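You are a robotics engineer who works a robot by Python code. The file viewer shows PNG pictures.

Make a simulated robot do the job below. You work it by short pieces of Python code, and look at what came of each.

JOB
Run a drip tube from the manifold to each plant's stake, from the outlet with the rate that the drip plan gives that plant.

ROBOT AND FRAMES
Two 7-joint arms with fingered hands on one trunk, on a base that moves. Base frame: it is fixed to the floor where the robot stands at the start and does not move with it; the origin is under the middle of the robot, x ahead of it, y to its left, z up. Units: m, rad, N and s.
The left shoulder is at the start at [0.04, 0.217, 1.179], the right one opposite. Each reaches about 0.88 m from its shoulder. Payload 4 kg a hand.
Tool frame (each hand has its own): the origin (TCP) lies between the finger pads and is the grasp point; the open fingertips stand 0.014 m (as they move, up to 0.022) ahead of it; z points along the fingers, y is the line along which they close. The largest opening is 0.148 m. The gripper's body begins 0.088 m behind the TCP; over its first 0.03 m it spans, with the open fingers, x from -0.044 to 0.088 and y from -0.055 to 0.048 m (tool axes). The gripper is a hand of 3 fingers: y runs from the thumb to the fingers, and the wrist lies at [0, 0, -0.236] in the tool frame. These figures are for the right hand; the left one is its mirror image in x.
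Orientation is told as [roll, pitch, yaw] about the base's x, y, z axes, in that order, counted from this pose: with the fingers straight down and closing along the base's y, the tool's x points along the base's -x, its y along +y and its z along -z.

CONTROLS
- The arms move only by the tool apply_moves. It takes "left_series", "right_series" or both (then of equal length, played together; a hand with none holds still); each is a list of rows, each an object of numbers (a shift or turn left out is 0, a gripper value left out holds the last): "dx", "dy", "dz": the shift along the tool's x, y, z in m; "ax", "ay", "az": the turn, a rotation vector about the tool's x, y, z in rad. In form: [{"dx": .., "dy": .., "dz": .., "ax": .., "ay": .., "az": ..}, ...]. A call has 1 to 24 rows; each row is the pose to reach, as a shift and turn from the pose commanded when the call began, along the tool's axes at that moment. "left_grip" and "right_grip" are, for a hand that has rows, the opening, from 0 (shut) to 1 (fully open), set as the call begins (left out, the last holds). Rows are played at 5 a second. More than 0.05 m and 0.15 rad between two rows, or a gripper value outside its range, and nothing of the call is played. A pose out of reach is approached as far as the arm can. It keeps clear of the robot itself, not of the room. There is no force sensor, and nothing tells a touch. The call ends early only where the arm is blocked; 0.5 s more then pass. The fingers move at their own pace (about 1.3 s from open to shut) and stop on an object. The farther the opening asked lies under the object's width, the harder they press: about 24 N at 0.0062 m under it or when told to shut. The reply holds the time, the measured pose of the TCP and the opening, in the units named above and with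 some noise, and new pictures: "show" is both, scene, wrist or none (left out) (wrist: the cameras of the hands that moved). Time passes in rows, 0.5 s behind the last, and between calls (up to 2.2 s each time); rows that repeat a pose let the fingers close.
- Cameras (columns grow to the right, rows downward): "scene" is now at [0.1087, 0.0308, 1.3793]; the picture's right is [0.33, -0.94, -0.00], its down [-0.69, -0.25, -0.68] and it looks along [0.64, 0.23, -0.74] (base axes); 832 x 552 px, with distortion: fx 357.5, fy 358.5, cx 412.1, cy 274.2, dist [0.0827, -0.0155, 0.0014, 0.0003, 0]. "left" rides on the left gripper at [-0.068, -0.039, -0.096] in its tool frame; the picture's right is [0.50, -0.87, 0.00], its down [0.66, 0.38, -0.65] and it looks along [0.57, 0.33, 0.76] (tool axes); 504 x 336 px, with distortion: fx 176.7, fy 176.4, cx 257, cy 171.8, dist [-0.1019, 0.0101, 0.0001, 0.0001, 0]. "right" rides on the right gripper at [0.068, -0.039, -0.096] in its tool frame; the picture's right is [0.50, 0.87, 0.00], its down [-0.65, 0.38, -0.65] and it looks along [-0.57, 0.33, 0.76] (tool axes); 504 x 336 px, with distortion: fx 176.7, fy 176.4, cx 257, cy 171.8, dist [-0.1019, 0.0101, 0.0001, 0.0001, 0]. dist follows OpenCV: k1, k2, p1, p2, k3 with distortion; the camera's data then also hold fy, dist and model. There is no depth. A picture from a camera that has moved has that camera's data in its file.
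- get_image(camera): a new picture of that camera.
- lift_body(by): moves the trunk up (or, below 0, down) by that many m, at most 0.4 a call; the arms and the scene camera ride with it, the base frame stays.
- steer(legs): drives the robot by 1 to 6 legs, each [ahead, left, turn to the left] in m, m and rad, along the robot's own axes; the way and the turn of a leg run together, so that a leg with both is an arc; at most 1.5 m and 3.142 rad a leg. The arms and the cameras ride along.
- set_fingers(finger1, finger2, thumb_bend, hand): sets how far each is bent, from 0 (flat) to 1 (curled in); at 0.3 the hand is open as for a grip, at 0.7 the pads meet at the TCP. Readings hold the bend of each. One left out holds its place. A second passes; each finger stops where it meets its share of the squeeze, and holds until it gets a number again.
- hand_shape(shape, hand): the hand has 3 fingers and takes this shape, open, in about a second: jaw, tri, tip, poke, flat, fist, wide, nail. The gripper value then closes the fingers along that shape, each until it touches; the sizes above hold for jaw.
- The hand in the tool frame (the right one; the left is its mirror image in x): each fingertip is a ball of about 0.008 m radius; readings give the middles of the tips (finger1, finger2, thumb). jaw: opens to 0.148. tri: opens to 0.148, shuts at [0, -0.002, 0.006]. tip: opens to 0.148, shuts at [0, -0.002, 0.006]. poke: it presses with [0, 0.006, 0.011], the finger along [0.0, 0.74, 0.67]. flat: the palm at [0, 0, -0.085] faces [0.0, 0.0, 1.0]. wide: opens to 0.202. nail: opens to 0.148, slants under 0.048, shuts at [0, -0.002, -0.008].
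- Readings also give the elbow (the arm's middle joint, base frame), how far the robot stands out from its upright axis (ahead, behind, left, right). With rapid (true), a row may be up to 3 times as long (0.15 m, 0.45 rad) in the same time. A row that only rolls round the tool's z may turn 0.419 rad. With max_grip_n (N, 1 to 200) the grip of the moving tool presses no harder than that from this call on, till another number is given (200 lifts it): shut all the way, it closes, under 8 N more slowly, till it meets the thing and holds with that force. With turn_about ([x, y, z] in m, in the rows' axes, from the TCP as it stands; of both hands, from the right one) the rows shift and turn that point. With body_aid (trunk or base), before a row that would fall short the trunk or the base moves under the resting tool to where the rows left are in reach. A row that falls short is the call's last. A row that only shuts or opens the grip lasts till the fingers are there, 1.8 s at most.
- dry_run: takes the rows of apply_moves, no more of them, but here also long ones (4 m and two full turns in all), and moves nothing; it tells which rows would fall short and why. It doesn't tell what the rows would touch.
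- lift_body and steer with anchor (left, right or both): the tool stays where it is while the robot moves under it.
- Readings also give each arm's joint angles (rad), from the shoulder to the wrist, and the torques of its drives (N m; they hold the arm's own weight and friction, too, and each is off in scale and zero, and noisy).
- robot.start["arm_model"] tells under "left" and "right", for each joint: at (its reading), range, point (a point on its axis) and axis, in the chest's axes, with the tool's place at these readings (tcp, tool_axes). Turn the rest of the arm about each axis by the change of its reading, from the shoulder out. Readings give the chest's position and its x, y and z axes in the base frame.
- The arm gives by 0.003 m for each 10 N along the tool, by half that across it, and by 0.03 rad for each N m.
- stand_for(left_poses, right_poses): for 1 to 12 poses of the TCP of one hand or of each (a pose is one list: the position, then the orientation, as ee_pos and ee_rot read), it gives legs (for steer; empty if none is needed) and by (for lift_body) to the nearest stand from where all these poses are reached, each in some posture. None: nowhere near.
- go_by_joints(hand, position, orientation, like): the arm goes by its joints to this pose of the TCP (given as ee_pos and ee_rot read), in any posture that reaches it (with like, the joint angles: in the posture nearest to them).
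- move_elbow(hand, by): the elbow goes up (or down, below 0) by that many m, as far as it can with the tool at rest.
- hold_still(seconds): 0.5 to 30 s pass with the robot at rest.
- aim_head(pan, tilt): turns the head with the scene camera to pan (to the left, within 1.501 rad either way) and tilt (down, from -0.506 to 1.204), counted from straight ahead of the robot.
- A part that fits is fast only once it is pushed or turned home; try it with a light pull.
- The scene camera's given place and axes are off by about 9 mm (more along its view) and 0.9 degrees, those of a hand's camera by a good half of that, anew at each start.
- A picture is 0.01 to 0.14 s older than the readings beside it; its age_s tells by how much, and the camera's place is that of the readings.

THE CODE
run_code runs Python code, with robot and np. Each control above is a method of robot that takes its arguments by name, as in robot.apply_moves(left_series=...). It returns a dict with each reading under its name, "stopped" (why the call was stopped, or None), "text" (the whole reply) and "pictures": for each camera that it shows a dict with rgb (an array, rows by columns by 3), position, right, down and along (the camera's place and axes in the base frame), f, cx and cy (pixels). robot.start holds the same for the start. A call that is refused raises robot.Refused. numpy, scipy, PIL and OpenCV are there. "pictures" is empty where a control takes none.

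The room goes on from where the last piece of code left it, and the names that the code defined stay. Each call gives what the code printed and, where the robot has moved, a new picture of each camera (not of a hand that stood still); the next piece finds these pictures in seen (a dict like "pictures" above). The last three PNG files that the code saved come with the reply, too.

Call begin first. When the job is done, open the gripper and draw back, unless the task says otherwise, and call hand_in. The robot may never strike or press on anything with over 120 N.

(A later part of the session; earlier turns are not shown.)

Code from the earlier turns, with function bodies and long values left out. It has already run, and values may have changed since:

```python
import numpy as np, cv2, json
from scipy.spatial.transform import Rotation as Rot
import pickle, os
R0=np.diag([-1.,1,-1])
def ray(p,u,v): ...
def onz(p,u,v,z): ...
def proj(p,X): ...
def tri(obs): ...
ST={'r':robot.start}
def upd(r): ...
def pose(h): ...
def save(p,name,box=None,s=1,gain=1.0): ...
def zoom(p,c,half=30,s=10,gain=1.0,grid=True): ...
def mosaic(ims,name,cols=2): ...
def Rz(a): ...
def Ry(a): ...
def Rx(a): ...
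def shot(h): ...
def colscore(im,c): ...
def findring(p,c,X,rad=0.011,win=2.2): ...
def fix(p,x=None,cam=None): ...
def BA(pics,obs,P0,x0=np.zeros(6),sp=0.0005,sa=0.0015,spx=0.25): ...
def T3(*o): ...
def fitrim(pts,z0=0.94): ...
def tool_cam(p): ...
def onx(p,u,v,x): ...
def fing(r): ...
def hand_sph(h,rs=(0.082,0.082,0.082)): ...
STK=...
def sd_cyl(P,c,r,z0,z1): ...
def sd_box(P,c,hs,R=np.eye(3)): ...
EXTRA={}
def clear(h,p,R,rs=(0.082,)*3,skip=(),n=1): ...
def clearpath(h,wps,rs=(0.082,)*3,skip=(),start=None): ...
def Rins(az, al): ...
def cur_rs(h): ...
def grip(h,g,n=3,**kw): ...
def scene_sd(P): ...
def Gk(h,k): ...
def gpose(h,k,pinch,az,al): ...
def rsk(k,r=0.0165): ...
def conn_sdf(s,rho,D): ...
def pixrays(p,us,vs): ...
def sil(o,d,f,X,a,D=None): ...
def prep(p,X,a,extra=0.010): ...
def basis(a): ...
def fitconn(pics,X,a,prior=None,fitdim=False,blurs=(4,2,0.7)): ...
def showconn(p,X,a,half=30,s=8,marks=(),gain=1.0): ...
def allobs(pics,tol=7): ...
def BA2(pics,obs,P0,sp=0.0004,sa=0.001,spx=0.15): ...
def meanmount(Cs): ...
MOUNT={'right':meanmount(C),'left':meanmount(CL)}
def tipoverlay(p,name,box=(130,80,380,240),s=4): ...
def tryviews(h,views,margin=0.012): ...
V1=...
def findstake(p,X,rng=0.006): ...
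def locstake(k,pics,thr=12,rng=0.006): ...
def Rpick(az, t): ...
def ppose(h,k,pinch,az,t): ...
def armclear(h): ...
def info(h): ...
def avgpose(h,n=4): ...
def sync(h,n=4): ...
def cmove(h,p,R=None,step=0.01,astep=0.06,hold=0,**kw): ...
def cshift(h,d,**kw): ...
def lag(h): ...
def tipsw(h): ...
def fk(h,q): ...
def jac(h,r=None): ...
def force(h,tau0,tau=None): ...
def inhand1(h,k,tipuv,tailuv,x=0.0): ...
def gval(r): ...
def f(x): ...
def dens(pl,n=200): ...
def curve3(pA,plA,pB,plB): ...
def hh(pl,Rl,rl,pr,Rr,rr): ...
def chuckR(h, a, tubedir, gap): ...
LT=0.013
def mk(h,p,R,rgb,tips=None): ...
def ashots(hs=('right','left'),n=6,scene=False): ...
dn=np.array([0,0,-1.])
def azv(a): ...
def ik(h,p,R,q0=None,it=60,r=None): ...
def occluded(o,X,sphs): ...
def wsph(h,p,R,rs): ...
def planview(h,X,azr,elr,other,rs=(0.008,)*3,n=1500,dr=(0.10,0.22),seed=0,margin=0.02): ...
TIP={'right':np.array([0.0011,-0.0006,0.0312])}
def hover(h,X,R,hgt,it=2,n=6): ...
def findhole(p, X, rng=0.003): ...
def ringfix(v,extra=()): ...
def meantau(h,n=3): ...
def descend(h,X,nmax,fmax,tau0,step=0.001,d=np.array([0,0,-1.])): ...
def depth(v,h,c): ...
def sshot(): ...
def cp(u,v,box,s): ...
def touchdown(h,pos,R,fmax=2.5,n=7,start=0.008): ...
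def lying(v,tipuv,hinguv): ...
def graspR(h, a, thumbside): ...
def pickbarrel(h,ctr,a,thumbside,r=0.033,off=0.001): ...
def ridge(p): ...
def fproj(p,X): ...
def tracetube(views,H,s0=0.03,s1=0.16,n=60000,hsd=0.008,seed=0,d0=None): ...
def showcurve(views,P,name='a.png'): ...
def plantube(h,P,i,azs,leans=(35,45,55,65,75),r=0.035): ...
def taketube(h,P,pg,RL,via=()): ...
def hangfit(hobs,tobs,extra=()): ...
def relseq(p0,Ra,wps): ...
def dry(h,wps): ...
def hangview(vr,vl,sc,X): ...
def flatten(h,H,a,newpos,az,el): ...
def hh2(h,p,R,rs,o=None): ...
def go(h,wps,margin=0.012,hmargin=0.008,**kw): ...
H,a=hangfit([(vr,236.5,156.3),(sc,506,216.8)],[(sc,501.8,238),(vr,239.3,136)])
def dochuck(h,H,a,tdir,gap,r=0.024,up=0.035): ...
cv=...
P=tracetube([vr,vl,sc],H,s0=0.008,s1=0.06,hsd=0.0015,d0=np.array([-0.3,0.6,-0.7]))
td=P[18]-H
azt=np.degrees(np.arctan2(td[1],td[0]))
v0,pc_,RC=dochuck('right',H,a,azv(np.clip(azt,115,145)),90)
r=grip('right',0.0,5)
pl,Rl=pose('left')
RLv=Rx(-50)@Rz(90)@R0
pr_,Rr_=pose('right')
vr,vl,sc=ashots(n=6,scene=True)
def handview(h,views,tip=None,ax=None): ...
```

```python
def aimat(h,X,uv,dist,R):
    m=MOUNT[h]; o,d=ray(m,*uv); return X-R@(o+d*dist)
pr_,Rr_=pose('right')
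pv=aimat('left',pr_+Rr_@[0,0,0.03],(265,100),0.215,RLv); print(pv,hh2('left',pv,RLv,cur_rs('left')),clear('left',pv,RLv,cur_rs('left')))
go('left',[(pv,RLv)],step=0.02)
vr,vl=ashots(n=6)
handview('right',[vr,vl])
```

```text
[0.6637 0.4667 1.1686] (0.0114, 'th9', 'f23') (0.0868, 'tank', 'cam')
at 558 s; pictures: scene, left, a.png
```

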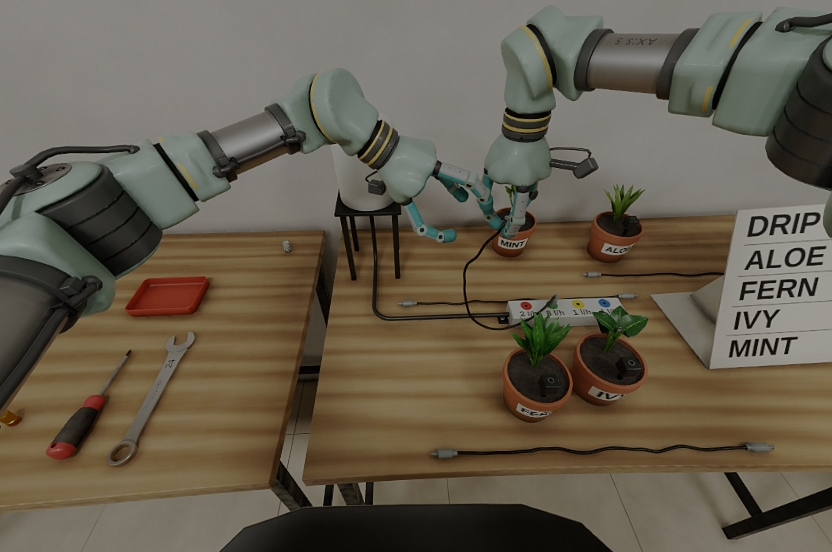

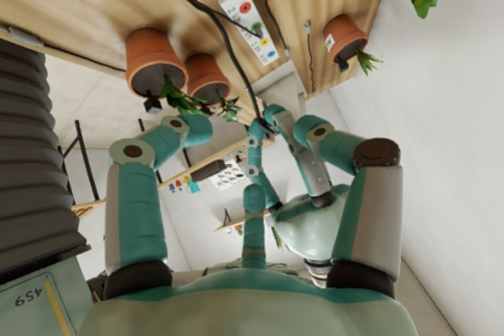

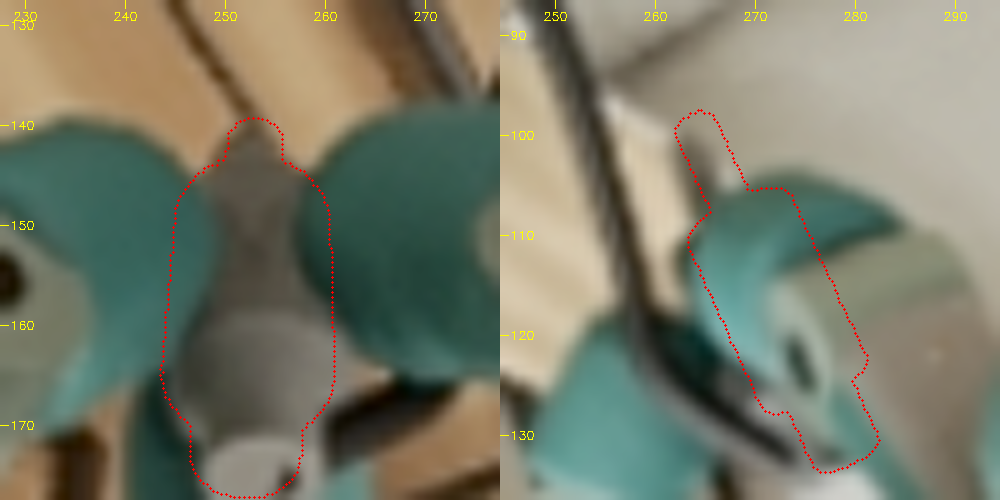

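```python
T,e=tri([(vr,253,140),(vl,264.2,99)]); t_=vr['Rt'].T@(T-vr['tcp']); print('tip in hand',t_,e)
TIP['right']=(t_+np.array([0,0,0.031]))/2
go('left',[([0.58,0.66,1.2],RLv),([0.45,0.85,1.18],Rx(-20)@Rz(90)@R0)])
RV=chuckR('right',dn,azv(115),90)
X=STK['fern']
print(clear('right',X+[0,0,0.018],RV,(0.012,)*3,n=3),clear('right',X+[0,0,0.018],RV,(0.022,)*3,n=3))
go('right',[([0.56,0.45,1.15],RV),([0.46,0.41,1.13],RV),(X+[0,0,0.05]-RV@TIP['right'],RV)],step=0.02); info('right')
v,sc=ashots(('right',),6,scene=True)
q,s=findstake(v,X); print(q,s,(onz(v,*q,X[2])-X)*1000)
mosaic([zoom(v,(253,130),40,7,1.5)[0],zoom(sc,proj(sc,X),56,5,1.5)[0]],'a.png',2)
```

```text
tip in hand [ 0.0008 -0.0008  0.0317] [array([-0.4,  0.1]), array([-0.3,  0.1])]
[(0.004, 'stake_fern', 'f19'), (0.0069, 'plant_fern', 'f24'), (0.0468, 'pot_fern', 'f19')] [(0.0054, 'stake_fern', 'f29'), (0.0059, 'plant_fern', 'f24'), (0.0468, 'pot_fern', 'f29')]
POSE ERR right [ 0.002  -0.0025  0.0017] 0.007755891553571756
right [0.4757, 0.3345, 1.0709] q [1.791, 0.84, -1.892, 2.176, -2.033, 1.628, 1.957] elbow [0.3707, 0.0809, 1.3683] arm (0.2089, 'plant_fern') hand (0.0279, 'plant_fern', 'f29')
[255.4449 118.6013] 34.81894303656024 [1.6 0.  0. ]
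at 570 s; pictures: scene, right, left, a.png
```

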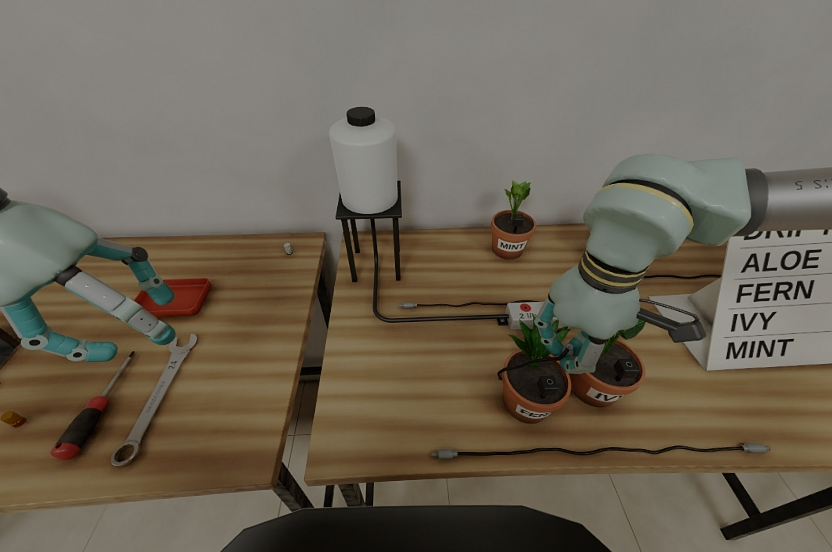

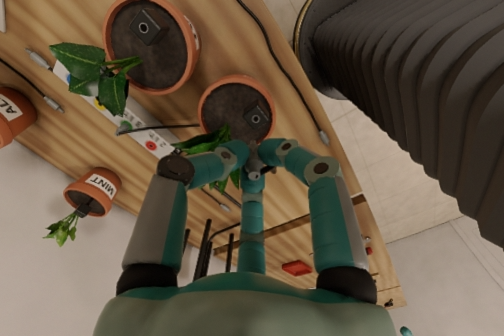

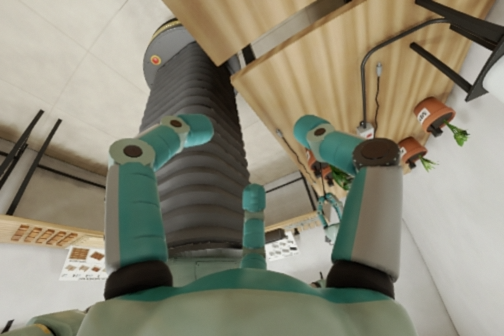

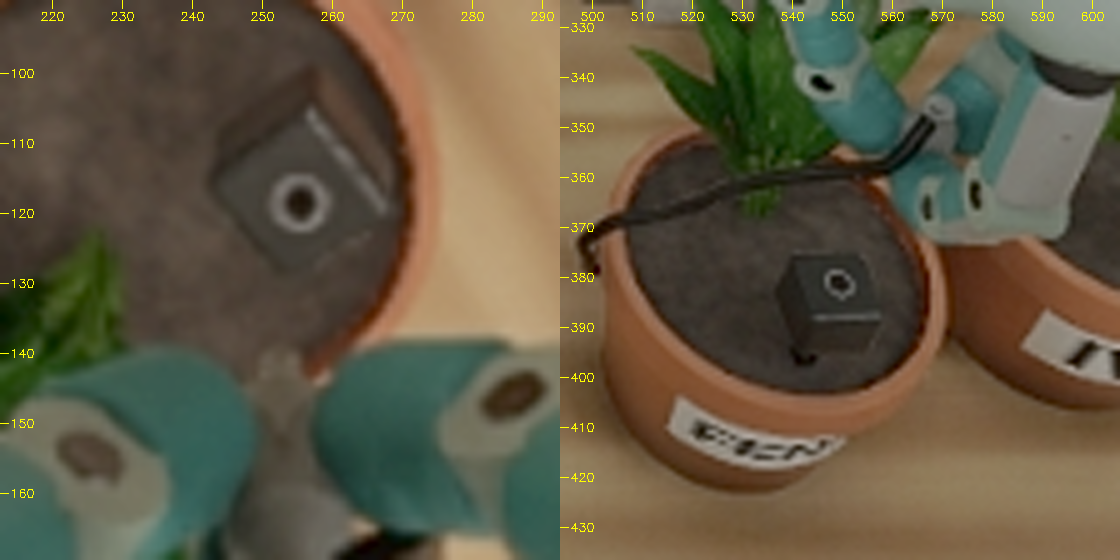

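```python
def locstake(k,pics,thr=12,rng=0.005):
    o=[]
    for p in pics:
        if (STK[k]-p['position'])@p['along']<0.03: continue
        uv,s=findstake(p,STK[k],rng)
        if s>thr: o.append((p,*uv))
    while True:
        X,e=tri(o); n=np.linalg.norm(e,axis=1)
        if n.max()<1.6 or len(o)<=3: break
        o.pop(int(n.argmax()))
    print(k,X,len(o),np.array(e).tolist()); return X
VS=[v,sc]
base=X-RV@TIP['right']
for d in ([0.0,0.05,0.06],[-0.04,0.02,0.03],[-0.01,0.0,0.02]):
    go('right',[(base+d,RV)],margin=0.004,step=0.02); VS+=ashots(('right',),5)
a1=locstake('fern',VS); a2=locstake('fern',VS+V1); a3=locstake('ivy',VS+V1)
```

```text
fern [0.4743 0.3371 0.9873] 5 [[1.0, -0.2], [-0.3, -0.2], [-0.8, -0.1], [0.0, 0.5], [-0.2, -0.7]]
fern [0.4741 0.3372 0.9875] 7 [[1.1, -0.1], [-0.3, -0.2], [-0.6, -0.0], [0.2, 0.7], [-0.1, -0.6], [-0.1, 0.2], [0.4, -0.4]]
ivy [0.5036 0.2049 0.9877] 6 [[0.6, 0.3], [-0.5, -0.3], [0.5, 0.0], [0.3, -0.0], [-0.7, -0.9], [0.7, 0.3]]
at 581 s; pictures: scene, right
```

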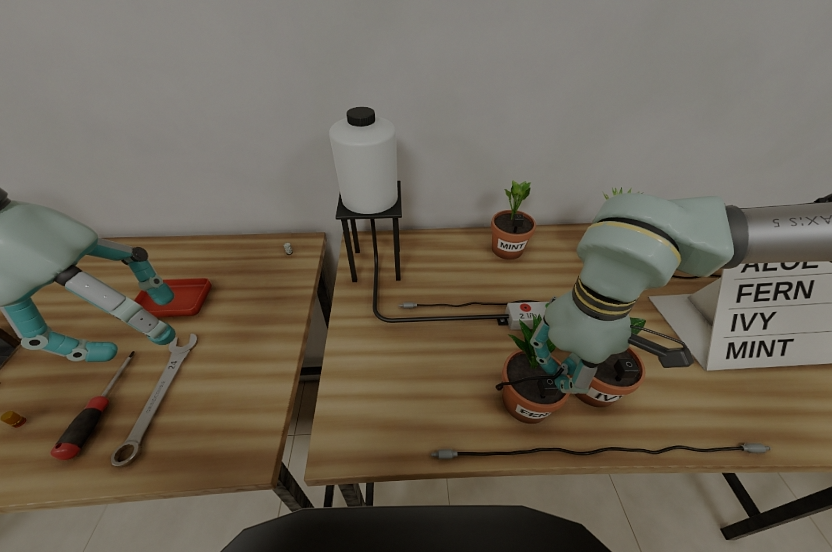

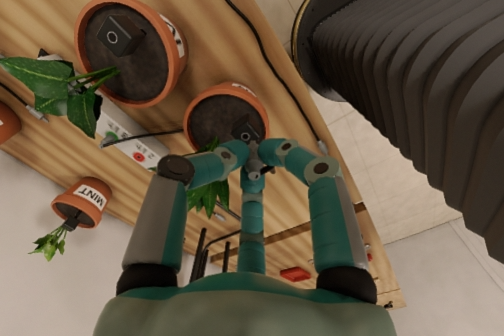

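```python
STK['fern']=a2; STK['ivy']=a3
def servo(h,X,R,finder,hgt=0.009,it=3):
    sync(h,3); cmove(h,np.array(X)+[0,0,hgt]-R@TIP[h],R)
    for i in range(it):
        v,=ashots((h,),6); q=finder(v); Hh=onz(v,*q,X[2]); e=v['tcp']+v['Rt']@TIP[h]-Hh
        print('tip-hole mm',np.round(e*1000,2),'hole-map',np.round((Hh-X)*1000,1),'tilt',np.round(np.degrees(Rot.from_matrix(v['Rt']@R.T).as_rotvec()),2))
        if np.hypot(e[0],e[1])<0.0004: break
        cshift(h,[-e[0],-e[1],0])
    im,(u0,v0,s)=zoom(v,(253,145),25,10,1.6)
    for w,c in ((q,(0,255,255)),(proj(MOUNT[h],TIP[h]),(255,0,0))): 
        w=(w-[u0,v0]+.5)*s; cv2.drawMarker(im,(int(w[0]),int(w[1])),c,cv2.MARKER_CROSS,10,1)
    return v,im,e
X=STK['fern']
v,im,e=servo('right',X,RV,lambda v:findstake(v,X,0.004)[0])
sc=sshot()
mosaic([im,showconn(sc,v['tcp']+v['Rt']@(TIP['right']-[0,0,LT]),dn,25,10,gain=1.6,marks=[X])],'a.png',2)
```

```text
tip-hole mm [-1.02 -0.42  9.08] hole-map [ 0.2 -0.2  0. ] tilt [0.05 0.02 0.06]
tip-hole mm [-0.07  0.07 10.78] hole-map [ 0.4 -0.2  0. ] tilt [0.05 0.02 0.04]
at 590 s; pictures: scene, right, a.png
```

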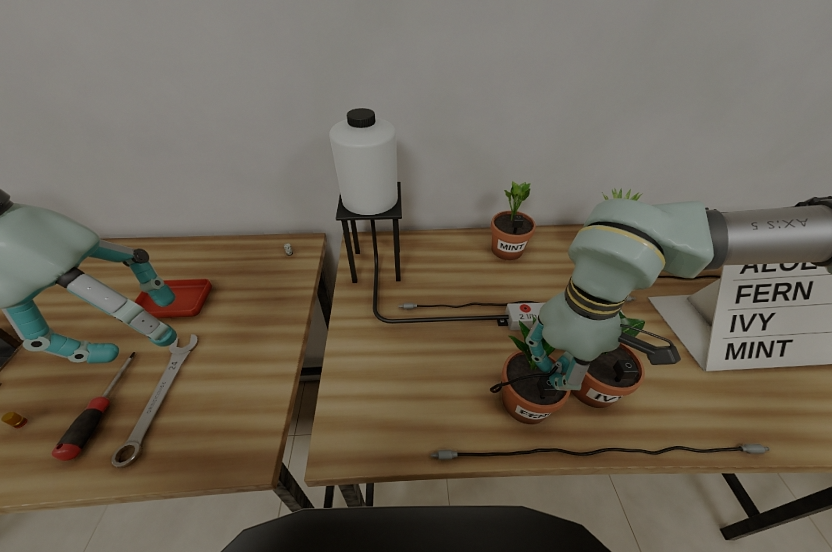

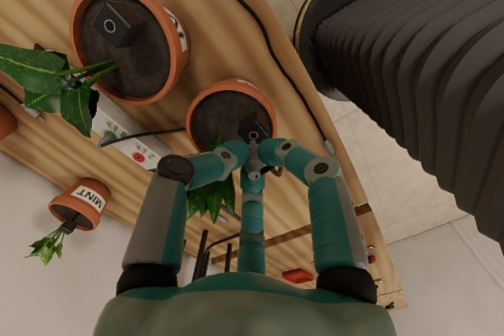

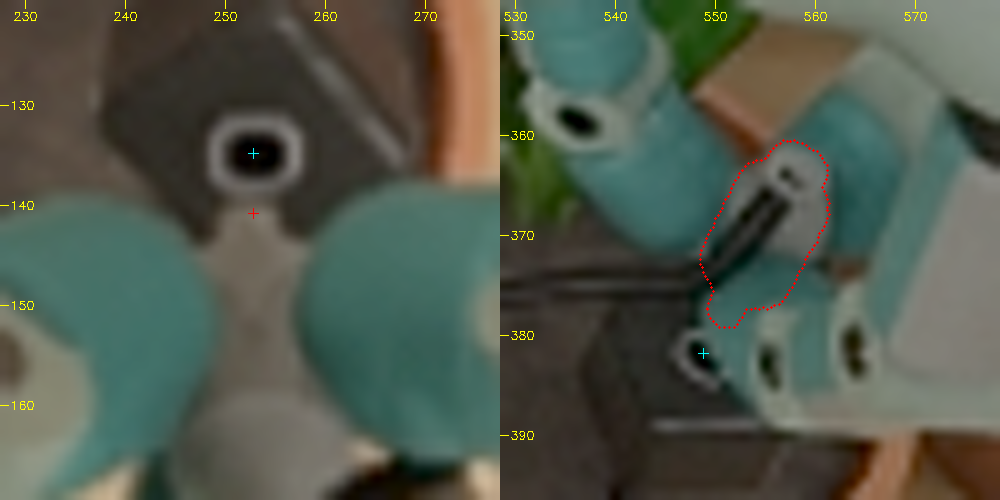

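```python
def insert1(h,X,hgt):
    cshift(h,[0,0,-(hgt-0.004)],step=0.002); cshift(h,[0,0,-0.001]); tau0=meantau(h,3)
    for i in range(11):
        r=cshift(h,[0,0,-0.001]); F=force(h,tau0); p,R=pose(h); t=(p+R@TIP[h]-X)*1000
        print(i,'tip',np.round(t,1),'cmd',round(2.0-i,1),'F',F)
        if F[2]>6.5 or r['stopped']: break
    return tau0
v0=v
tau0=insert1('right',X,0.010)
v,sc=ashots(('right',),2,scene=True)
mosaic([zoom(v0,(245,135),50,5,1.6)[0],zoom(v,(245,135),50,5,1.6)[0],zoom(sc,proj(sc,X),50,5,1.6)[0]],'a.png',3)
```

```text
0 tip [-0.1  0.9  0.5] cmd 2.0 F [-0.2 -0.2  0.9]
1 tip [-0.3  0.8  0.4] cmd 1.0 F [ 0.  -0.2  0.5]
2 tip [ 2.   0.9 -0.8] cmd 0.0 F [-0.5  0.2  0.8]
3 tip [ 0.7  0.2 -1.4] cmd -1.0 F [-0.5 -0.6  0.9]
4 tip [ 1.7  1.3 -2.4] cmd -2.0 F [-0.5 -0.2  1.1]
5 tip [ 2.2  0.1 -4.1] cmd -3.0 F [-1.5 -0.3  1.7]
6 tip [ 2.2  0.2 -4.3] cmd -4.0 F [-2.  -0.2  1.9]
7 tip [ 1.   1.6 -5. ] cmd -5.0 F [-1.6 -0.7  1.9]
8 tip [ 1.   0.7 -5.7] cmd -6.0 F [-1.5 -0.1  5. ]
9 tip [ 1.   0.7 -5.8] cmd -7.0 F [-1.1 -0.3  2.7]
10 tip [ 0.3  1.2 -6.8] cmd -8.0 F [-1.3  0.4  2.8]
at 599 s; pictures: scene, right, a.png
```

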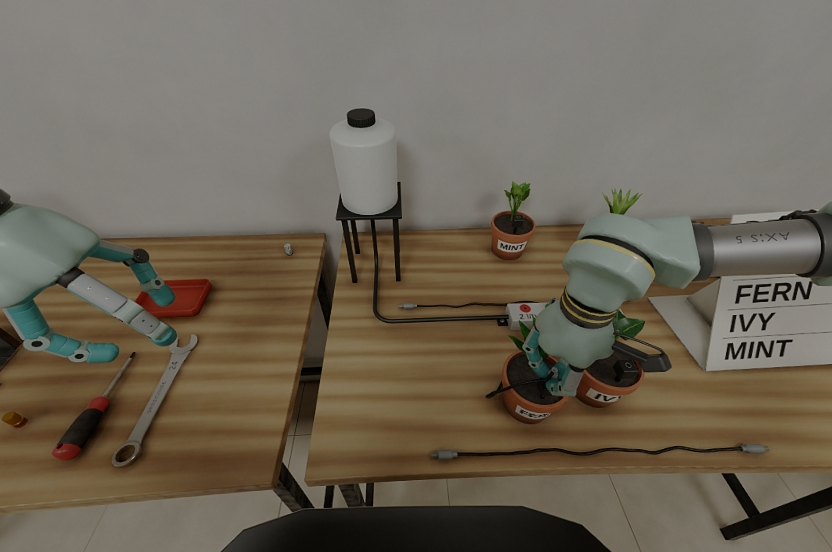

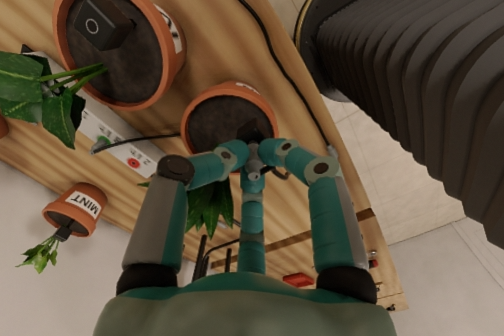

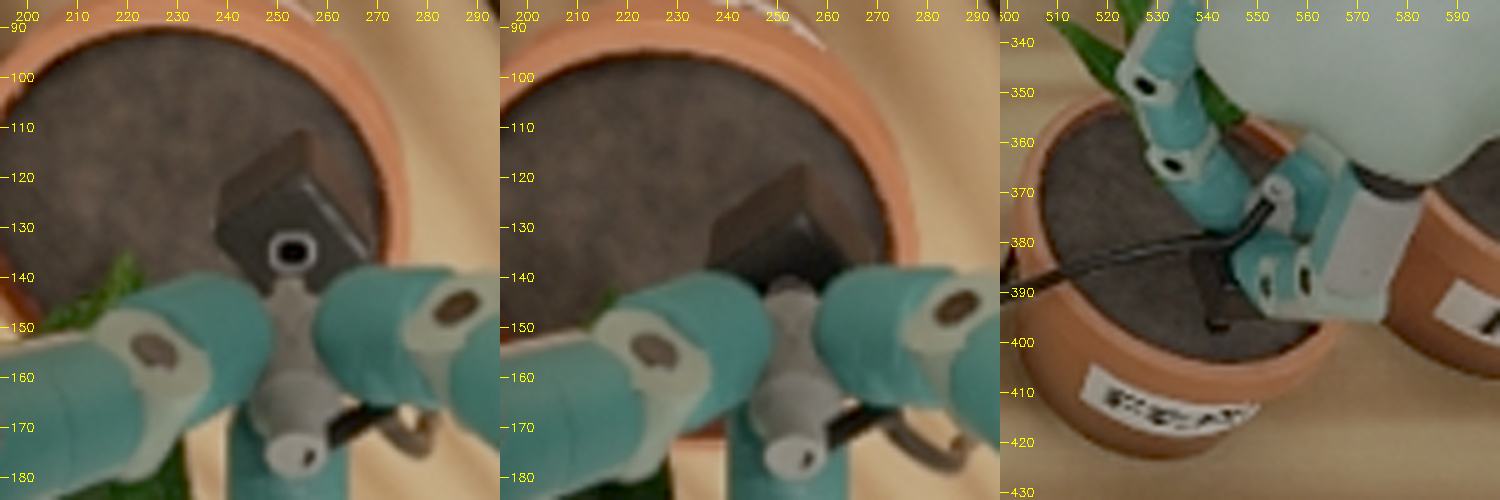

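```python
def insert2(h,X,tau0,fmax=15,n=14):
    for i in range(n):
        r=cshift(h,[0,0,-0.001]); F=force(h,tau0); p,R=pose(h); t=(p+R@TIP[h]-X)*1000
        print(i,'tip',np.round(t,1),'F',F)
        if F[2]>fmax or t[2]<-15.5 or r['stopped']: break
insert2('right',X,tau0)
v2,sc=ashots(('right',),2,scene=True); print((v2['tcp']+v2['Rt']@TIP['right']-X)*1000)
mosaic([zoom(v,(245,135),50,5,1.6)[0],zoom(v2,(245,135),50,5,1.6)[0],zoom(sc,proj(sc,X),50,5,1.6)[0]],'a.png',3)
```

```text
0 tip [ 0.3  1.4 -7.1] F [-1.1 -0.5  3.5]
1 tip [-0.   0.3 -8.3] F [-1.5 -0.4  5.2]
2 tip [ 0.4  1.7 -9.5] F [-1.8 -0.5  6.9]
3 tip [ 0.4  1.7 -9.8] F [-1.6 -0.6  7.2]
4 tip [  1.4   0.8 -10.3] F [-1.8 -0.6  9.1]
5 tip [  1.4   0.8 -10.5] F [-1.7 -0.9  9.5]
6 tip [  0.9   0.5 -12.7] F [-1.5 -0.1  7.3]
7 tip [  0.9   0.5 -13.1] F [-1.6 -0.2  7. ]
8 tip [  0.2   1.3 -14.6] F [-1.2 -1.6  7.7]
9 tip [  0.3   1.3 -14.7] F [-2.  -1.1 10.5]
10 tip [  0.3   1.3 -14.9] F [-1.6 -1.8 11.3]
11 tip [  0.3   1.6 -15. ] F [-1.5 -2.2 12.1]
12 tip [  2.1   1.1 -15.2] F [-2.1 -2.4 15.2]
[  2.2299   0.9145 -15.3235]
at 605 s; pictures: scene, right, a.png
```

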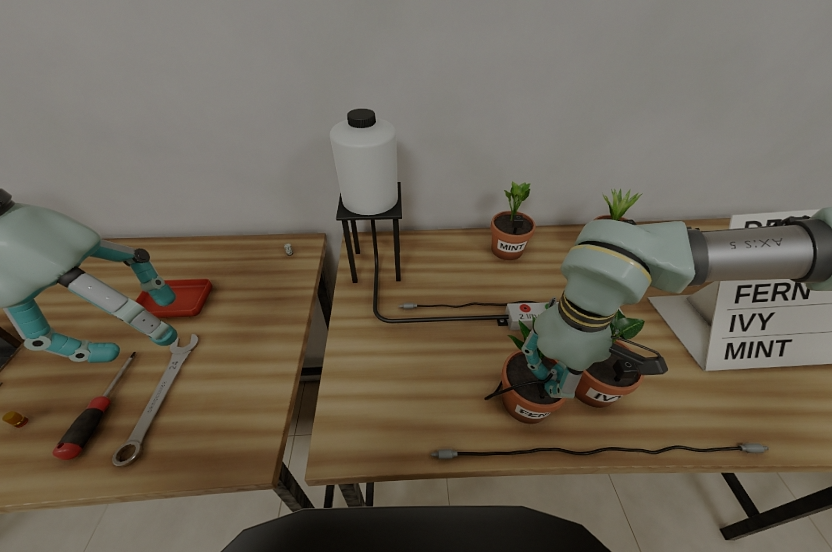

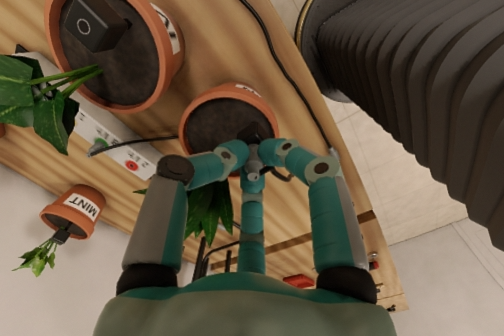

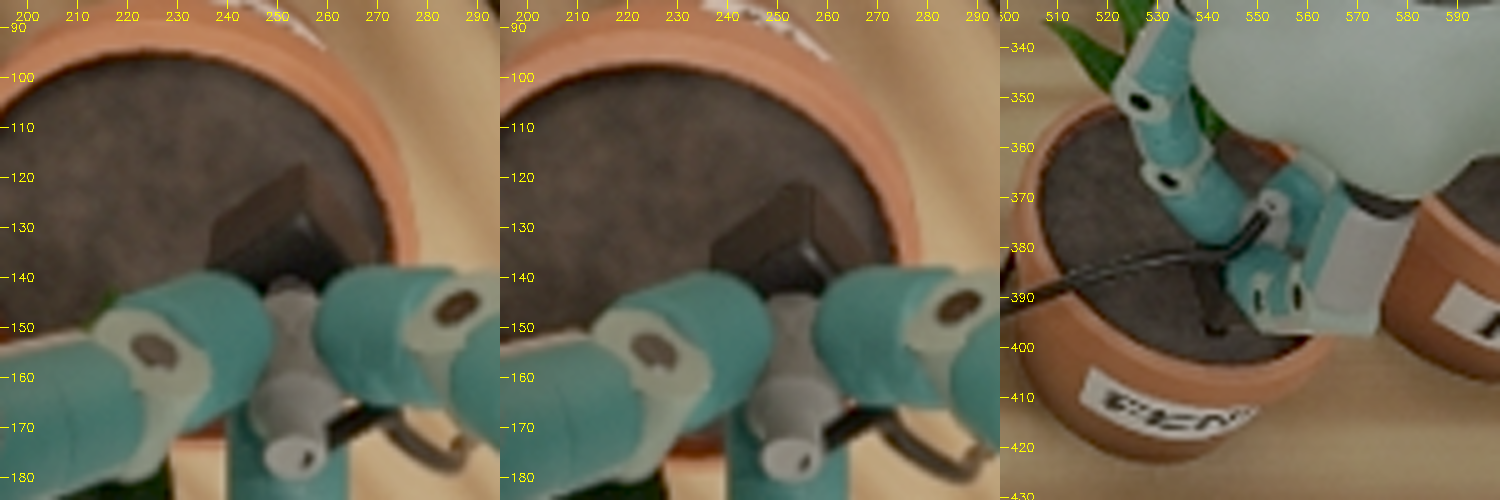

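```python
def release(h,X,tau0,pull=-1.0,ropen=0.021,up=0.06):
    cshift(h,[0,0,0.004],step=0.002)
    for i in range(8):
        cshift(h,[0,0,0.001]); F=force(h,tau0,meantau(h,2)); p,R=pose(h); print('tip',np.round((p+R@TIP[h]-X)*1000,1),'F',F)
        if F[2]<pull: break
    cshift(h,[0,0,-0.001])
    grip(h,gval(ropen),4); cshift(h,[0,0,up],step=0.01)
    v,sc=ashots((h,),3,scene=True)
    mosaic([showconn(v,X,dn,30,8,gain=1.5),showconn(sc,X,dn,24,10,gain=1.5)],'a.png',2)
release('right',X,tau0)
EXTRA['plug_fern']=(STK['fern'][:2],0.007,0.987,1.02)
```

```text
tip [  2.3   0.7 -14.7] F [-0.6 -1.1  4.5]
tip [  2.2   0.7 -14.7] F [-0.6 -1.4  3.9]
tip [  1.8   0.5 -14.7] F [-0.7 -1.7  1.9]
tip [  1.9   0.3 -14.5] F [-0.8  0.6 -1.6]
at 617 s; pictures: scene, right, a.png
```

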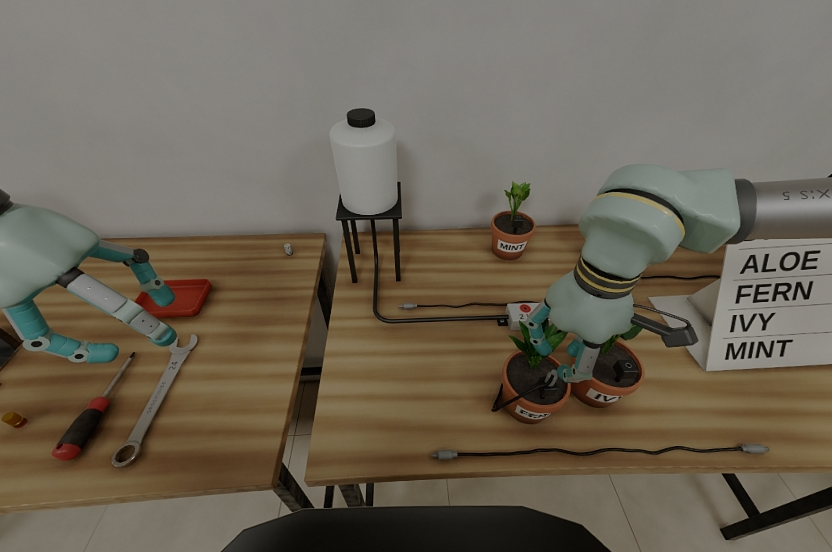

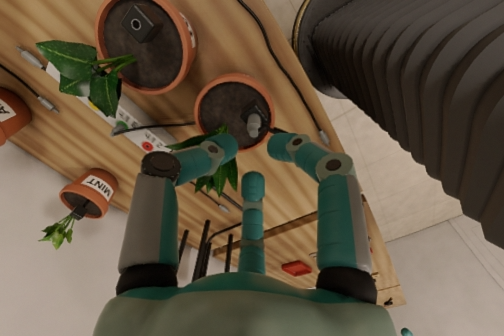

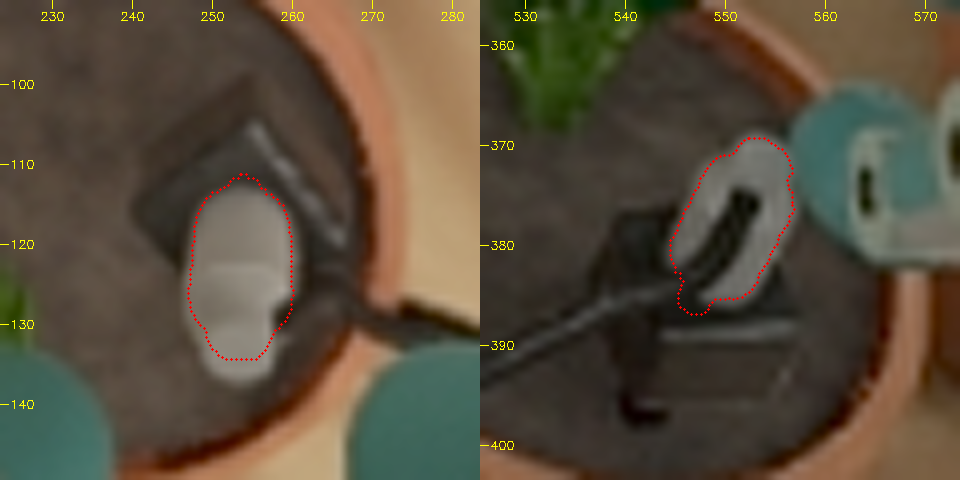

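```python
p,R=pose('right')
go('right',[([0.47,0.30,1.16],R)])
go('left',[([0.42,0.90,1.2],Rx(-20)@Rz(90)@R0)])
r=upd(robot.steer(legs=[[-0.04,-0.40,0]])); print(r['robot x, y, heading']); info('right'); info('left')
grip('right',gval(0.033))
go('right',[([0.43,-0.02,1.1],Rz(90)@R0),([0.43,-0.01,0.925],Rz(90)@R0)]); info('right')
vr,=ashots(('right',),2)
save(vr,'a.png',(150,40,350,220),5,1.3)
```

```text
[0.034, 0.1493, -0.001]
right [0.4295, -0.1013, 1.1585] q [2.012, 0.941, -1.857, 2.154, -1.881, 1.805, 1.733] elbow [0.2897, -0.3454, 1.4077] arm (0.3423, 'board') hand (0.1208, 'column', 'f13')
left [0.3801, 0.4985, 1.2013] q [1.808, 1.417, -1.454, 2.066, -1.759, 2.0, 0.063] elbow [0.1518, 0.7231, 1.3404] arm (0.3901, 'tank') hand (0.1442, 'column', 'f23')
right [0.4303, -0.009, 0.9257] q [1.524, 0.621, -2.051, 2.054, -2.246, 1.358, 1.129] elbow [0.3811, -0.2574, 1.283] arm (0.1969, 'plant_ivy') hand (0.0606, 'table', 'f29')
at 629 s; pictures: scene, right, left, a.png
```

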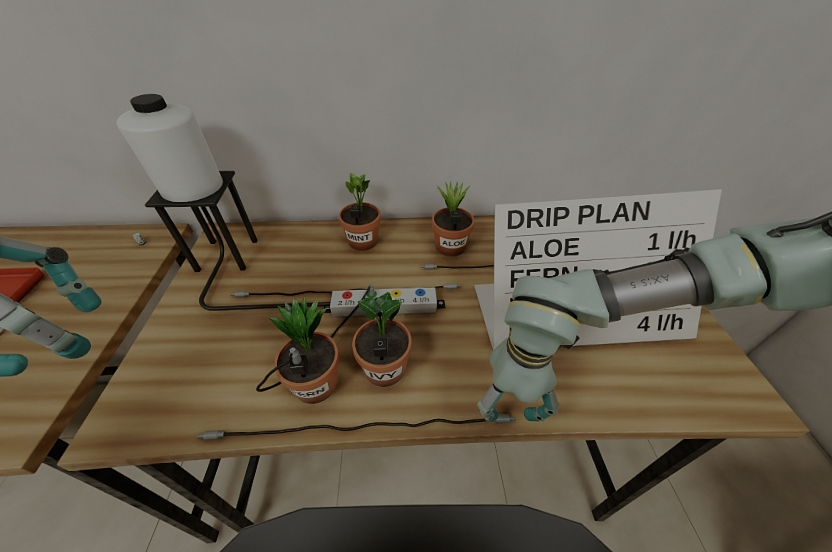

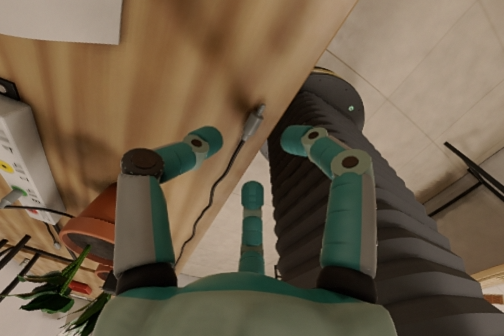

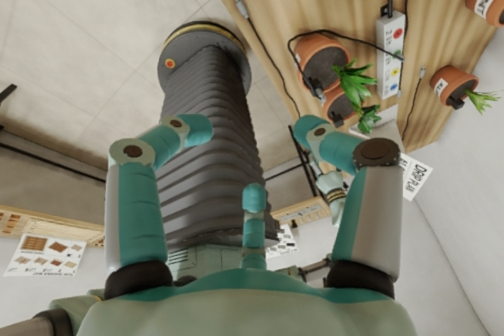

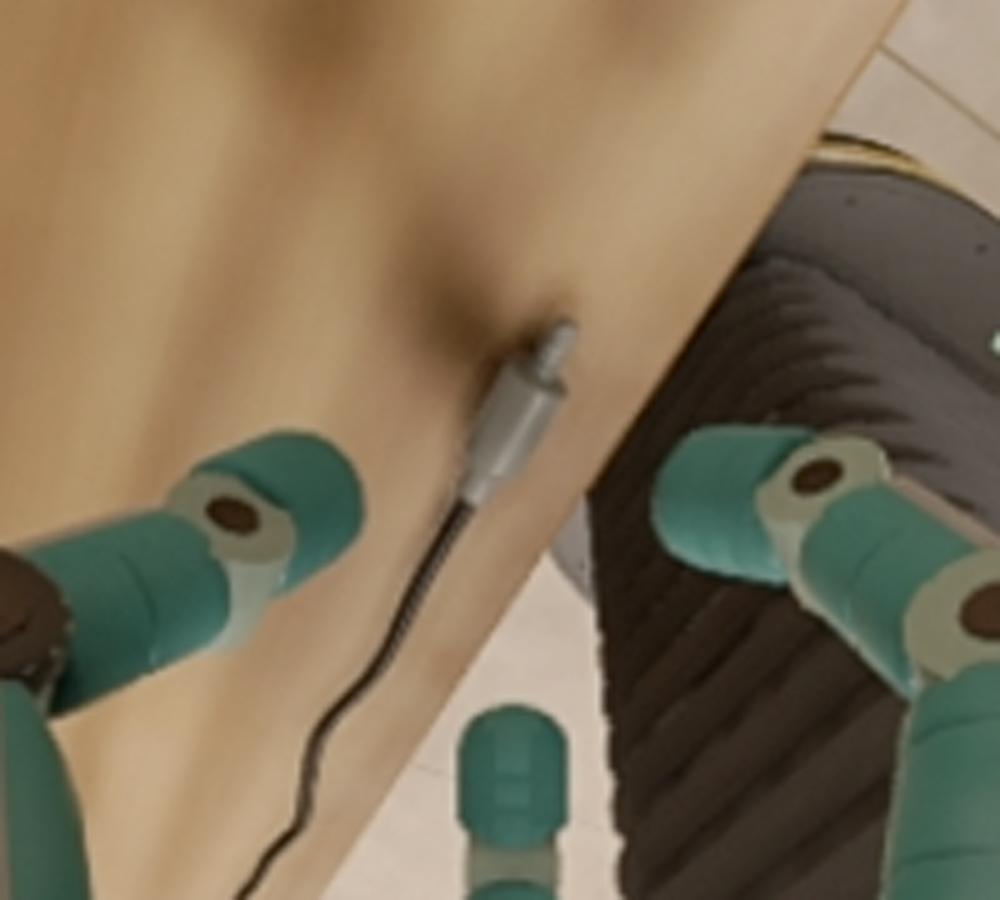

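```python
ctr,a=lying(vr,cp(566,322,(150,40),5),cp(470,500,(150,40),5))
ok=pickbarrel('right',ctr,a,[1,0,0],r=0.032,off=0.006)
if ok:
    p,R=pose('right')
    go('right',[([0.45,-0.01,1.0],R),([0.49,0.0,1.15],R)],step=0.02); info('right'); print(ST['r']['right_gripper_width'])
    go('left',[([0.44,0.30,1.2],Rx(-45)@Rz(90)@R0)])
    vr,vl,sc=ashots(n=2,scene=True)
    P=tracetube([vr,vl,sc],vr['tcp']+vr['Rt']@[-0.02,-0.003,0.008],hsd=0.008,d0=np.array([0,0.6,-0.8]),s1=0.18); print(P[::4])
    showcurve([vr,vl,sc],P)
```

```text
tip [ 0.4322 -0.0317  0.858 ] hinge [0.4299 0.0137 0.858 ] len 0.0454 az -87.1
yaw 92.91428022644384 (0.0926, 'board', 'th3')
touch [0.8585 0.8588 0.8585] [-0.  -0.4  4.5]
closed 0.0141 [[0.0126, 0.0073, 0.0053], [-0.01, 0.0077, 0.0059], [0.0001, -0.0166, 0.0056]]
lifted 0.012
right [0.4885, -0.0003, 1.1486] q [1.951, 0.611, -1.88, 1.922, -1.805, 1.663, 0.682] elbow [0.3661, -0.2511, 1.4318] arm (0.2908, 'board') hand (0.1838, 'board', 'th3')
0.0124
score 0.2713471335183774
[[0.4876 0.0333 1.1319]
 [0.4849 0.0511 1.1184]
 [0.4807 0.0678 1.1039]
 [0.4758 0.0834 1.0885]
 [0.4709 0.0981 1.0722]
 [0.4667 0.1122 1.0552]
 [0.4637 0.1258 1.0375]
 [0.4626 0.1391 1.0194]
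 [0.4637 0.1522 1.0011]]
at 648 s; pictures: scene, right, left, b.png, a.png
```

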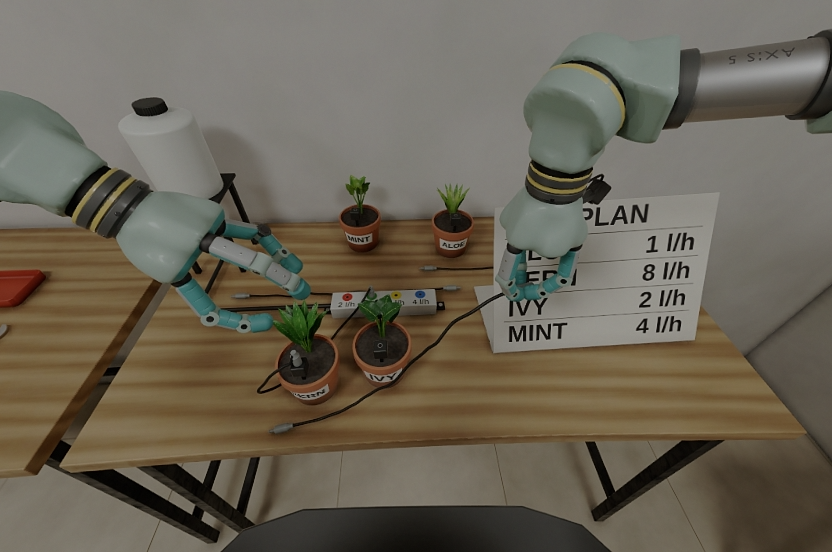

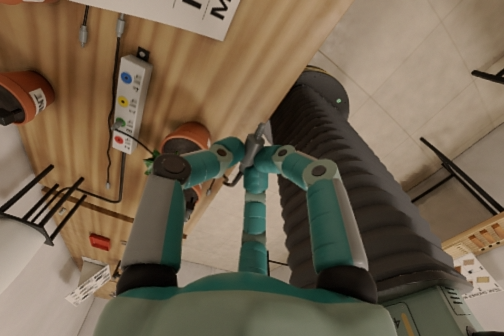

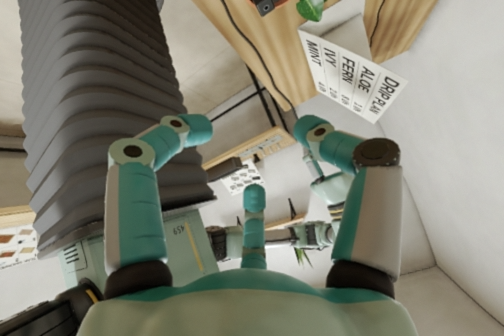

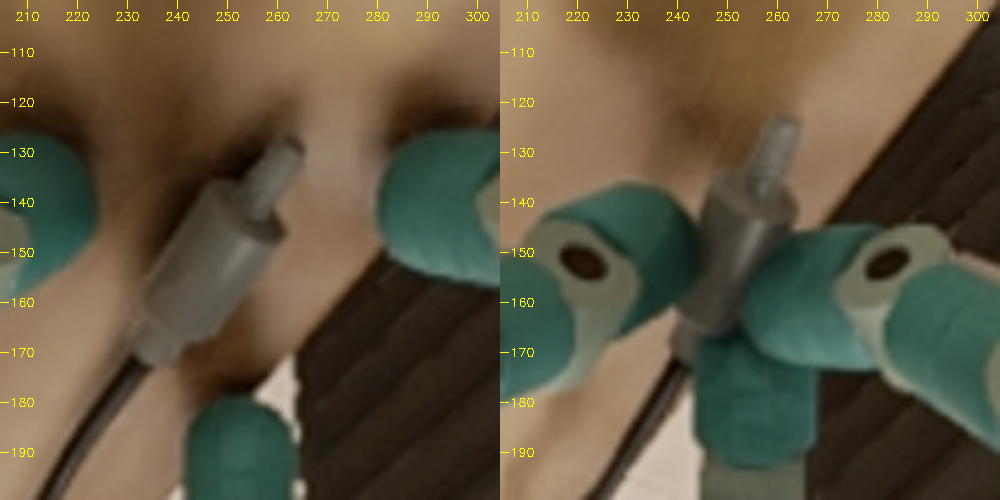

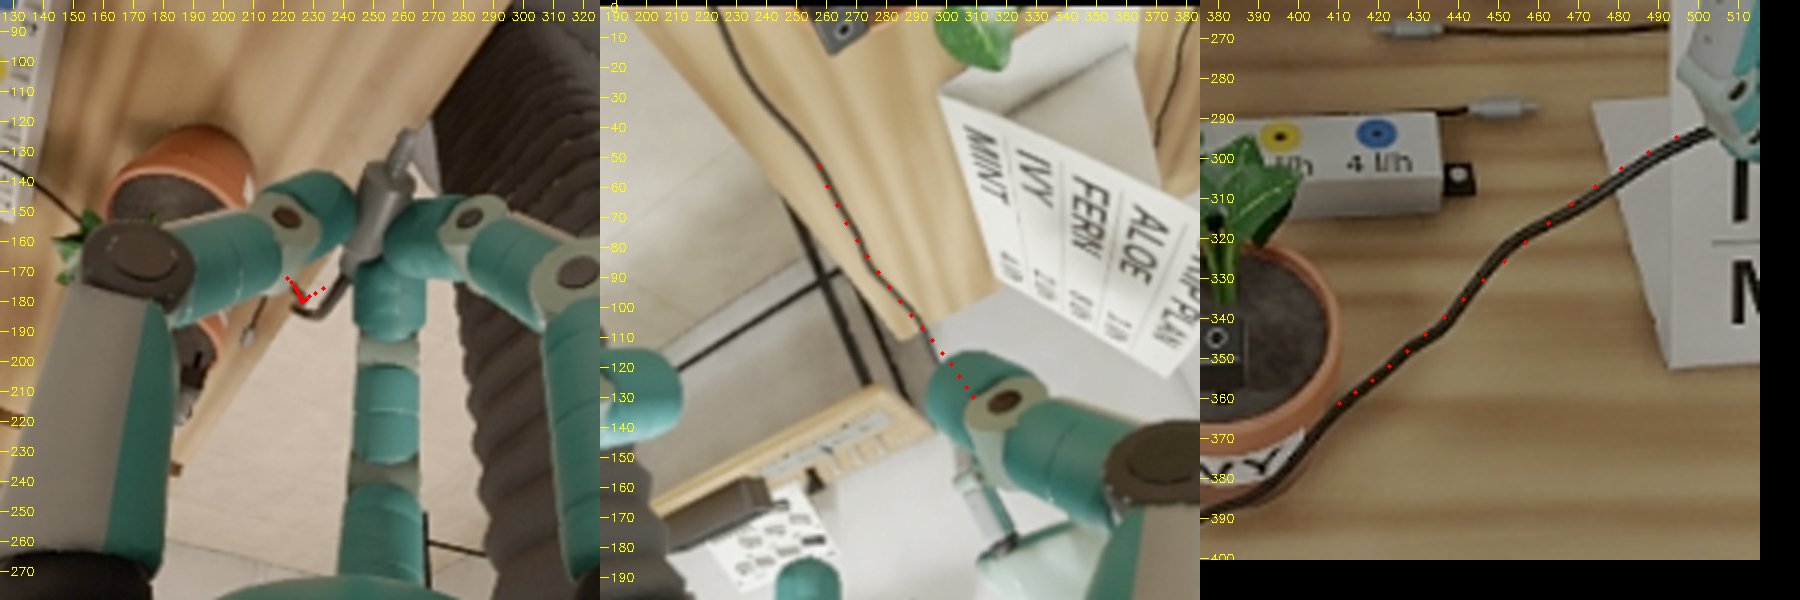

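```python
pg,RL=plantube('left',P,18,(-70,-75,-80),leans=(40,45))
taketube('left',P,pg,RL); os.replace('a.png','b.png')
if np.array(ST['r']['left_fingertips'])[2,1]<-0.0065:
    grip('right',gval(0.05),5); upd(robot.hold_still(seconds=1))
    p,R=pose('right'); go('right',[(p+[0,-0.02,0.04],R)],step=0.015); upd(robot.hold_still(seconds=2))
    vr,vl,sc=ashots(n=2,scene=True)
    hangview(vr,vl,sc,vl['tcp']+[0.02,-0.10,0.03])
```

```text
(-75, 40, 9, 0.0649, 0.0592) [ 1.39  0.54 -1.6   2.09 -2.24  1.01  1.65]
(-75, 45, 4, 0.0591, 0.063) [ 1.33  0.59 -1.58  2.11 -2.27  0.92  1.66]
(-70, 40, 9, 0.0675, 0.0593) [ 1.39  0.53 -1.61  2.13 -2.37  1.06  1.74]
hh (0.0604, 'f23', 'f23')
POSE ERR left [ 0.0031  0.0005 -0.0005] 0.007080054990015565
[[-0.0058, 0.0042, 0.0056], [0.0015, 0.0024, 0.0063], [-0.0002, -0.0033, 0.0052]]
left [0.466, 0.1055, 1.0648] q [1.358, 0.536, -1.562, 2.114, -2.292, 1.073, 1.644] elbow [0.3946, 0.5272, 1.2495] arm (0.1754, 'plant_fern') hand (0.0654, 'plant_ivy', 'cam')
at 657 s; pictures: scene, left, b.png
```

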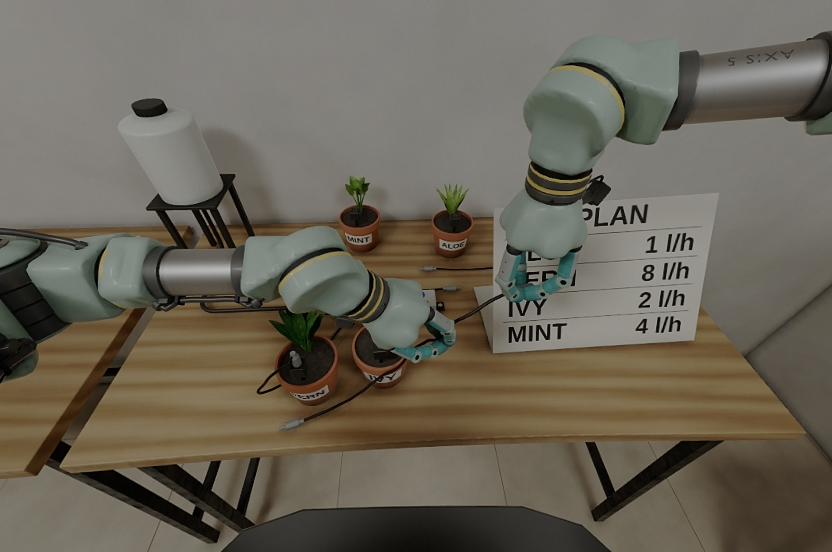

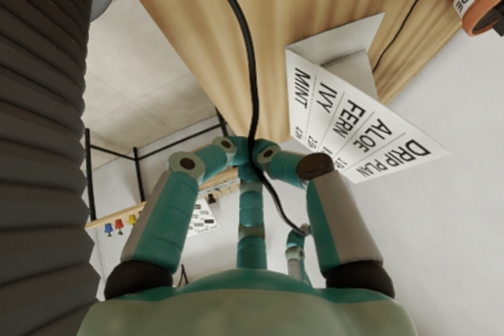

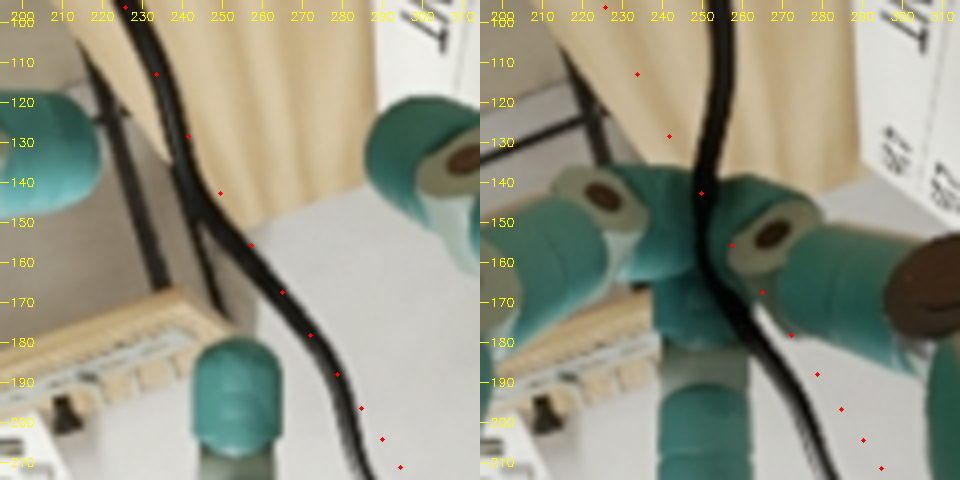

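```python
grip('left',gval(0.035),4); upd(robot.hold_still(seconds=1))
vr,vl,sc=ashots(n=2,scene=True)
P2=tracetube([vl,sc],P[9],hsd=0.004,d0=np.array([-0.2,0.66,-0.72]),s0=0.0,s1=0.09)
Pt=(P2-vl['tcp'])@vl['Rt']; i=np.abs(Pt[:,0]).argmin(); print('tube in tool',Pt[i-4],Pt[i],Pt[min(i+4,32)])
sync('left',2); cshift('left',vl['Rt']@np.array([0,Pt[i,1]+0.001,Pt[i,2]-0.0065]))
v0=fix(shot('left')); r=grip('left',0.0,5); print(r['left_fingertips']); v1=fix(shot('left'))
mosaic([zoom(v,(255,155),60,4,1.2)[0] for v in (vl,v0,v1)],'a.png',3)
```

```text
score 0.27800279774099684
tube in tool [0.0112 0.0063 0.0007] [0.0004 0.0073 0.0038] [-0.0102  0.0073  0.0075]
[[-0.0088, 0.0048, 0.0068], [0.0062, 0.0056, 0.0075], [-0.0002, -0.0083, 0.0063]]
at 670 s; pictures: scene, left, a.png
```

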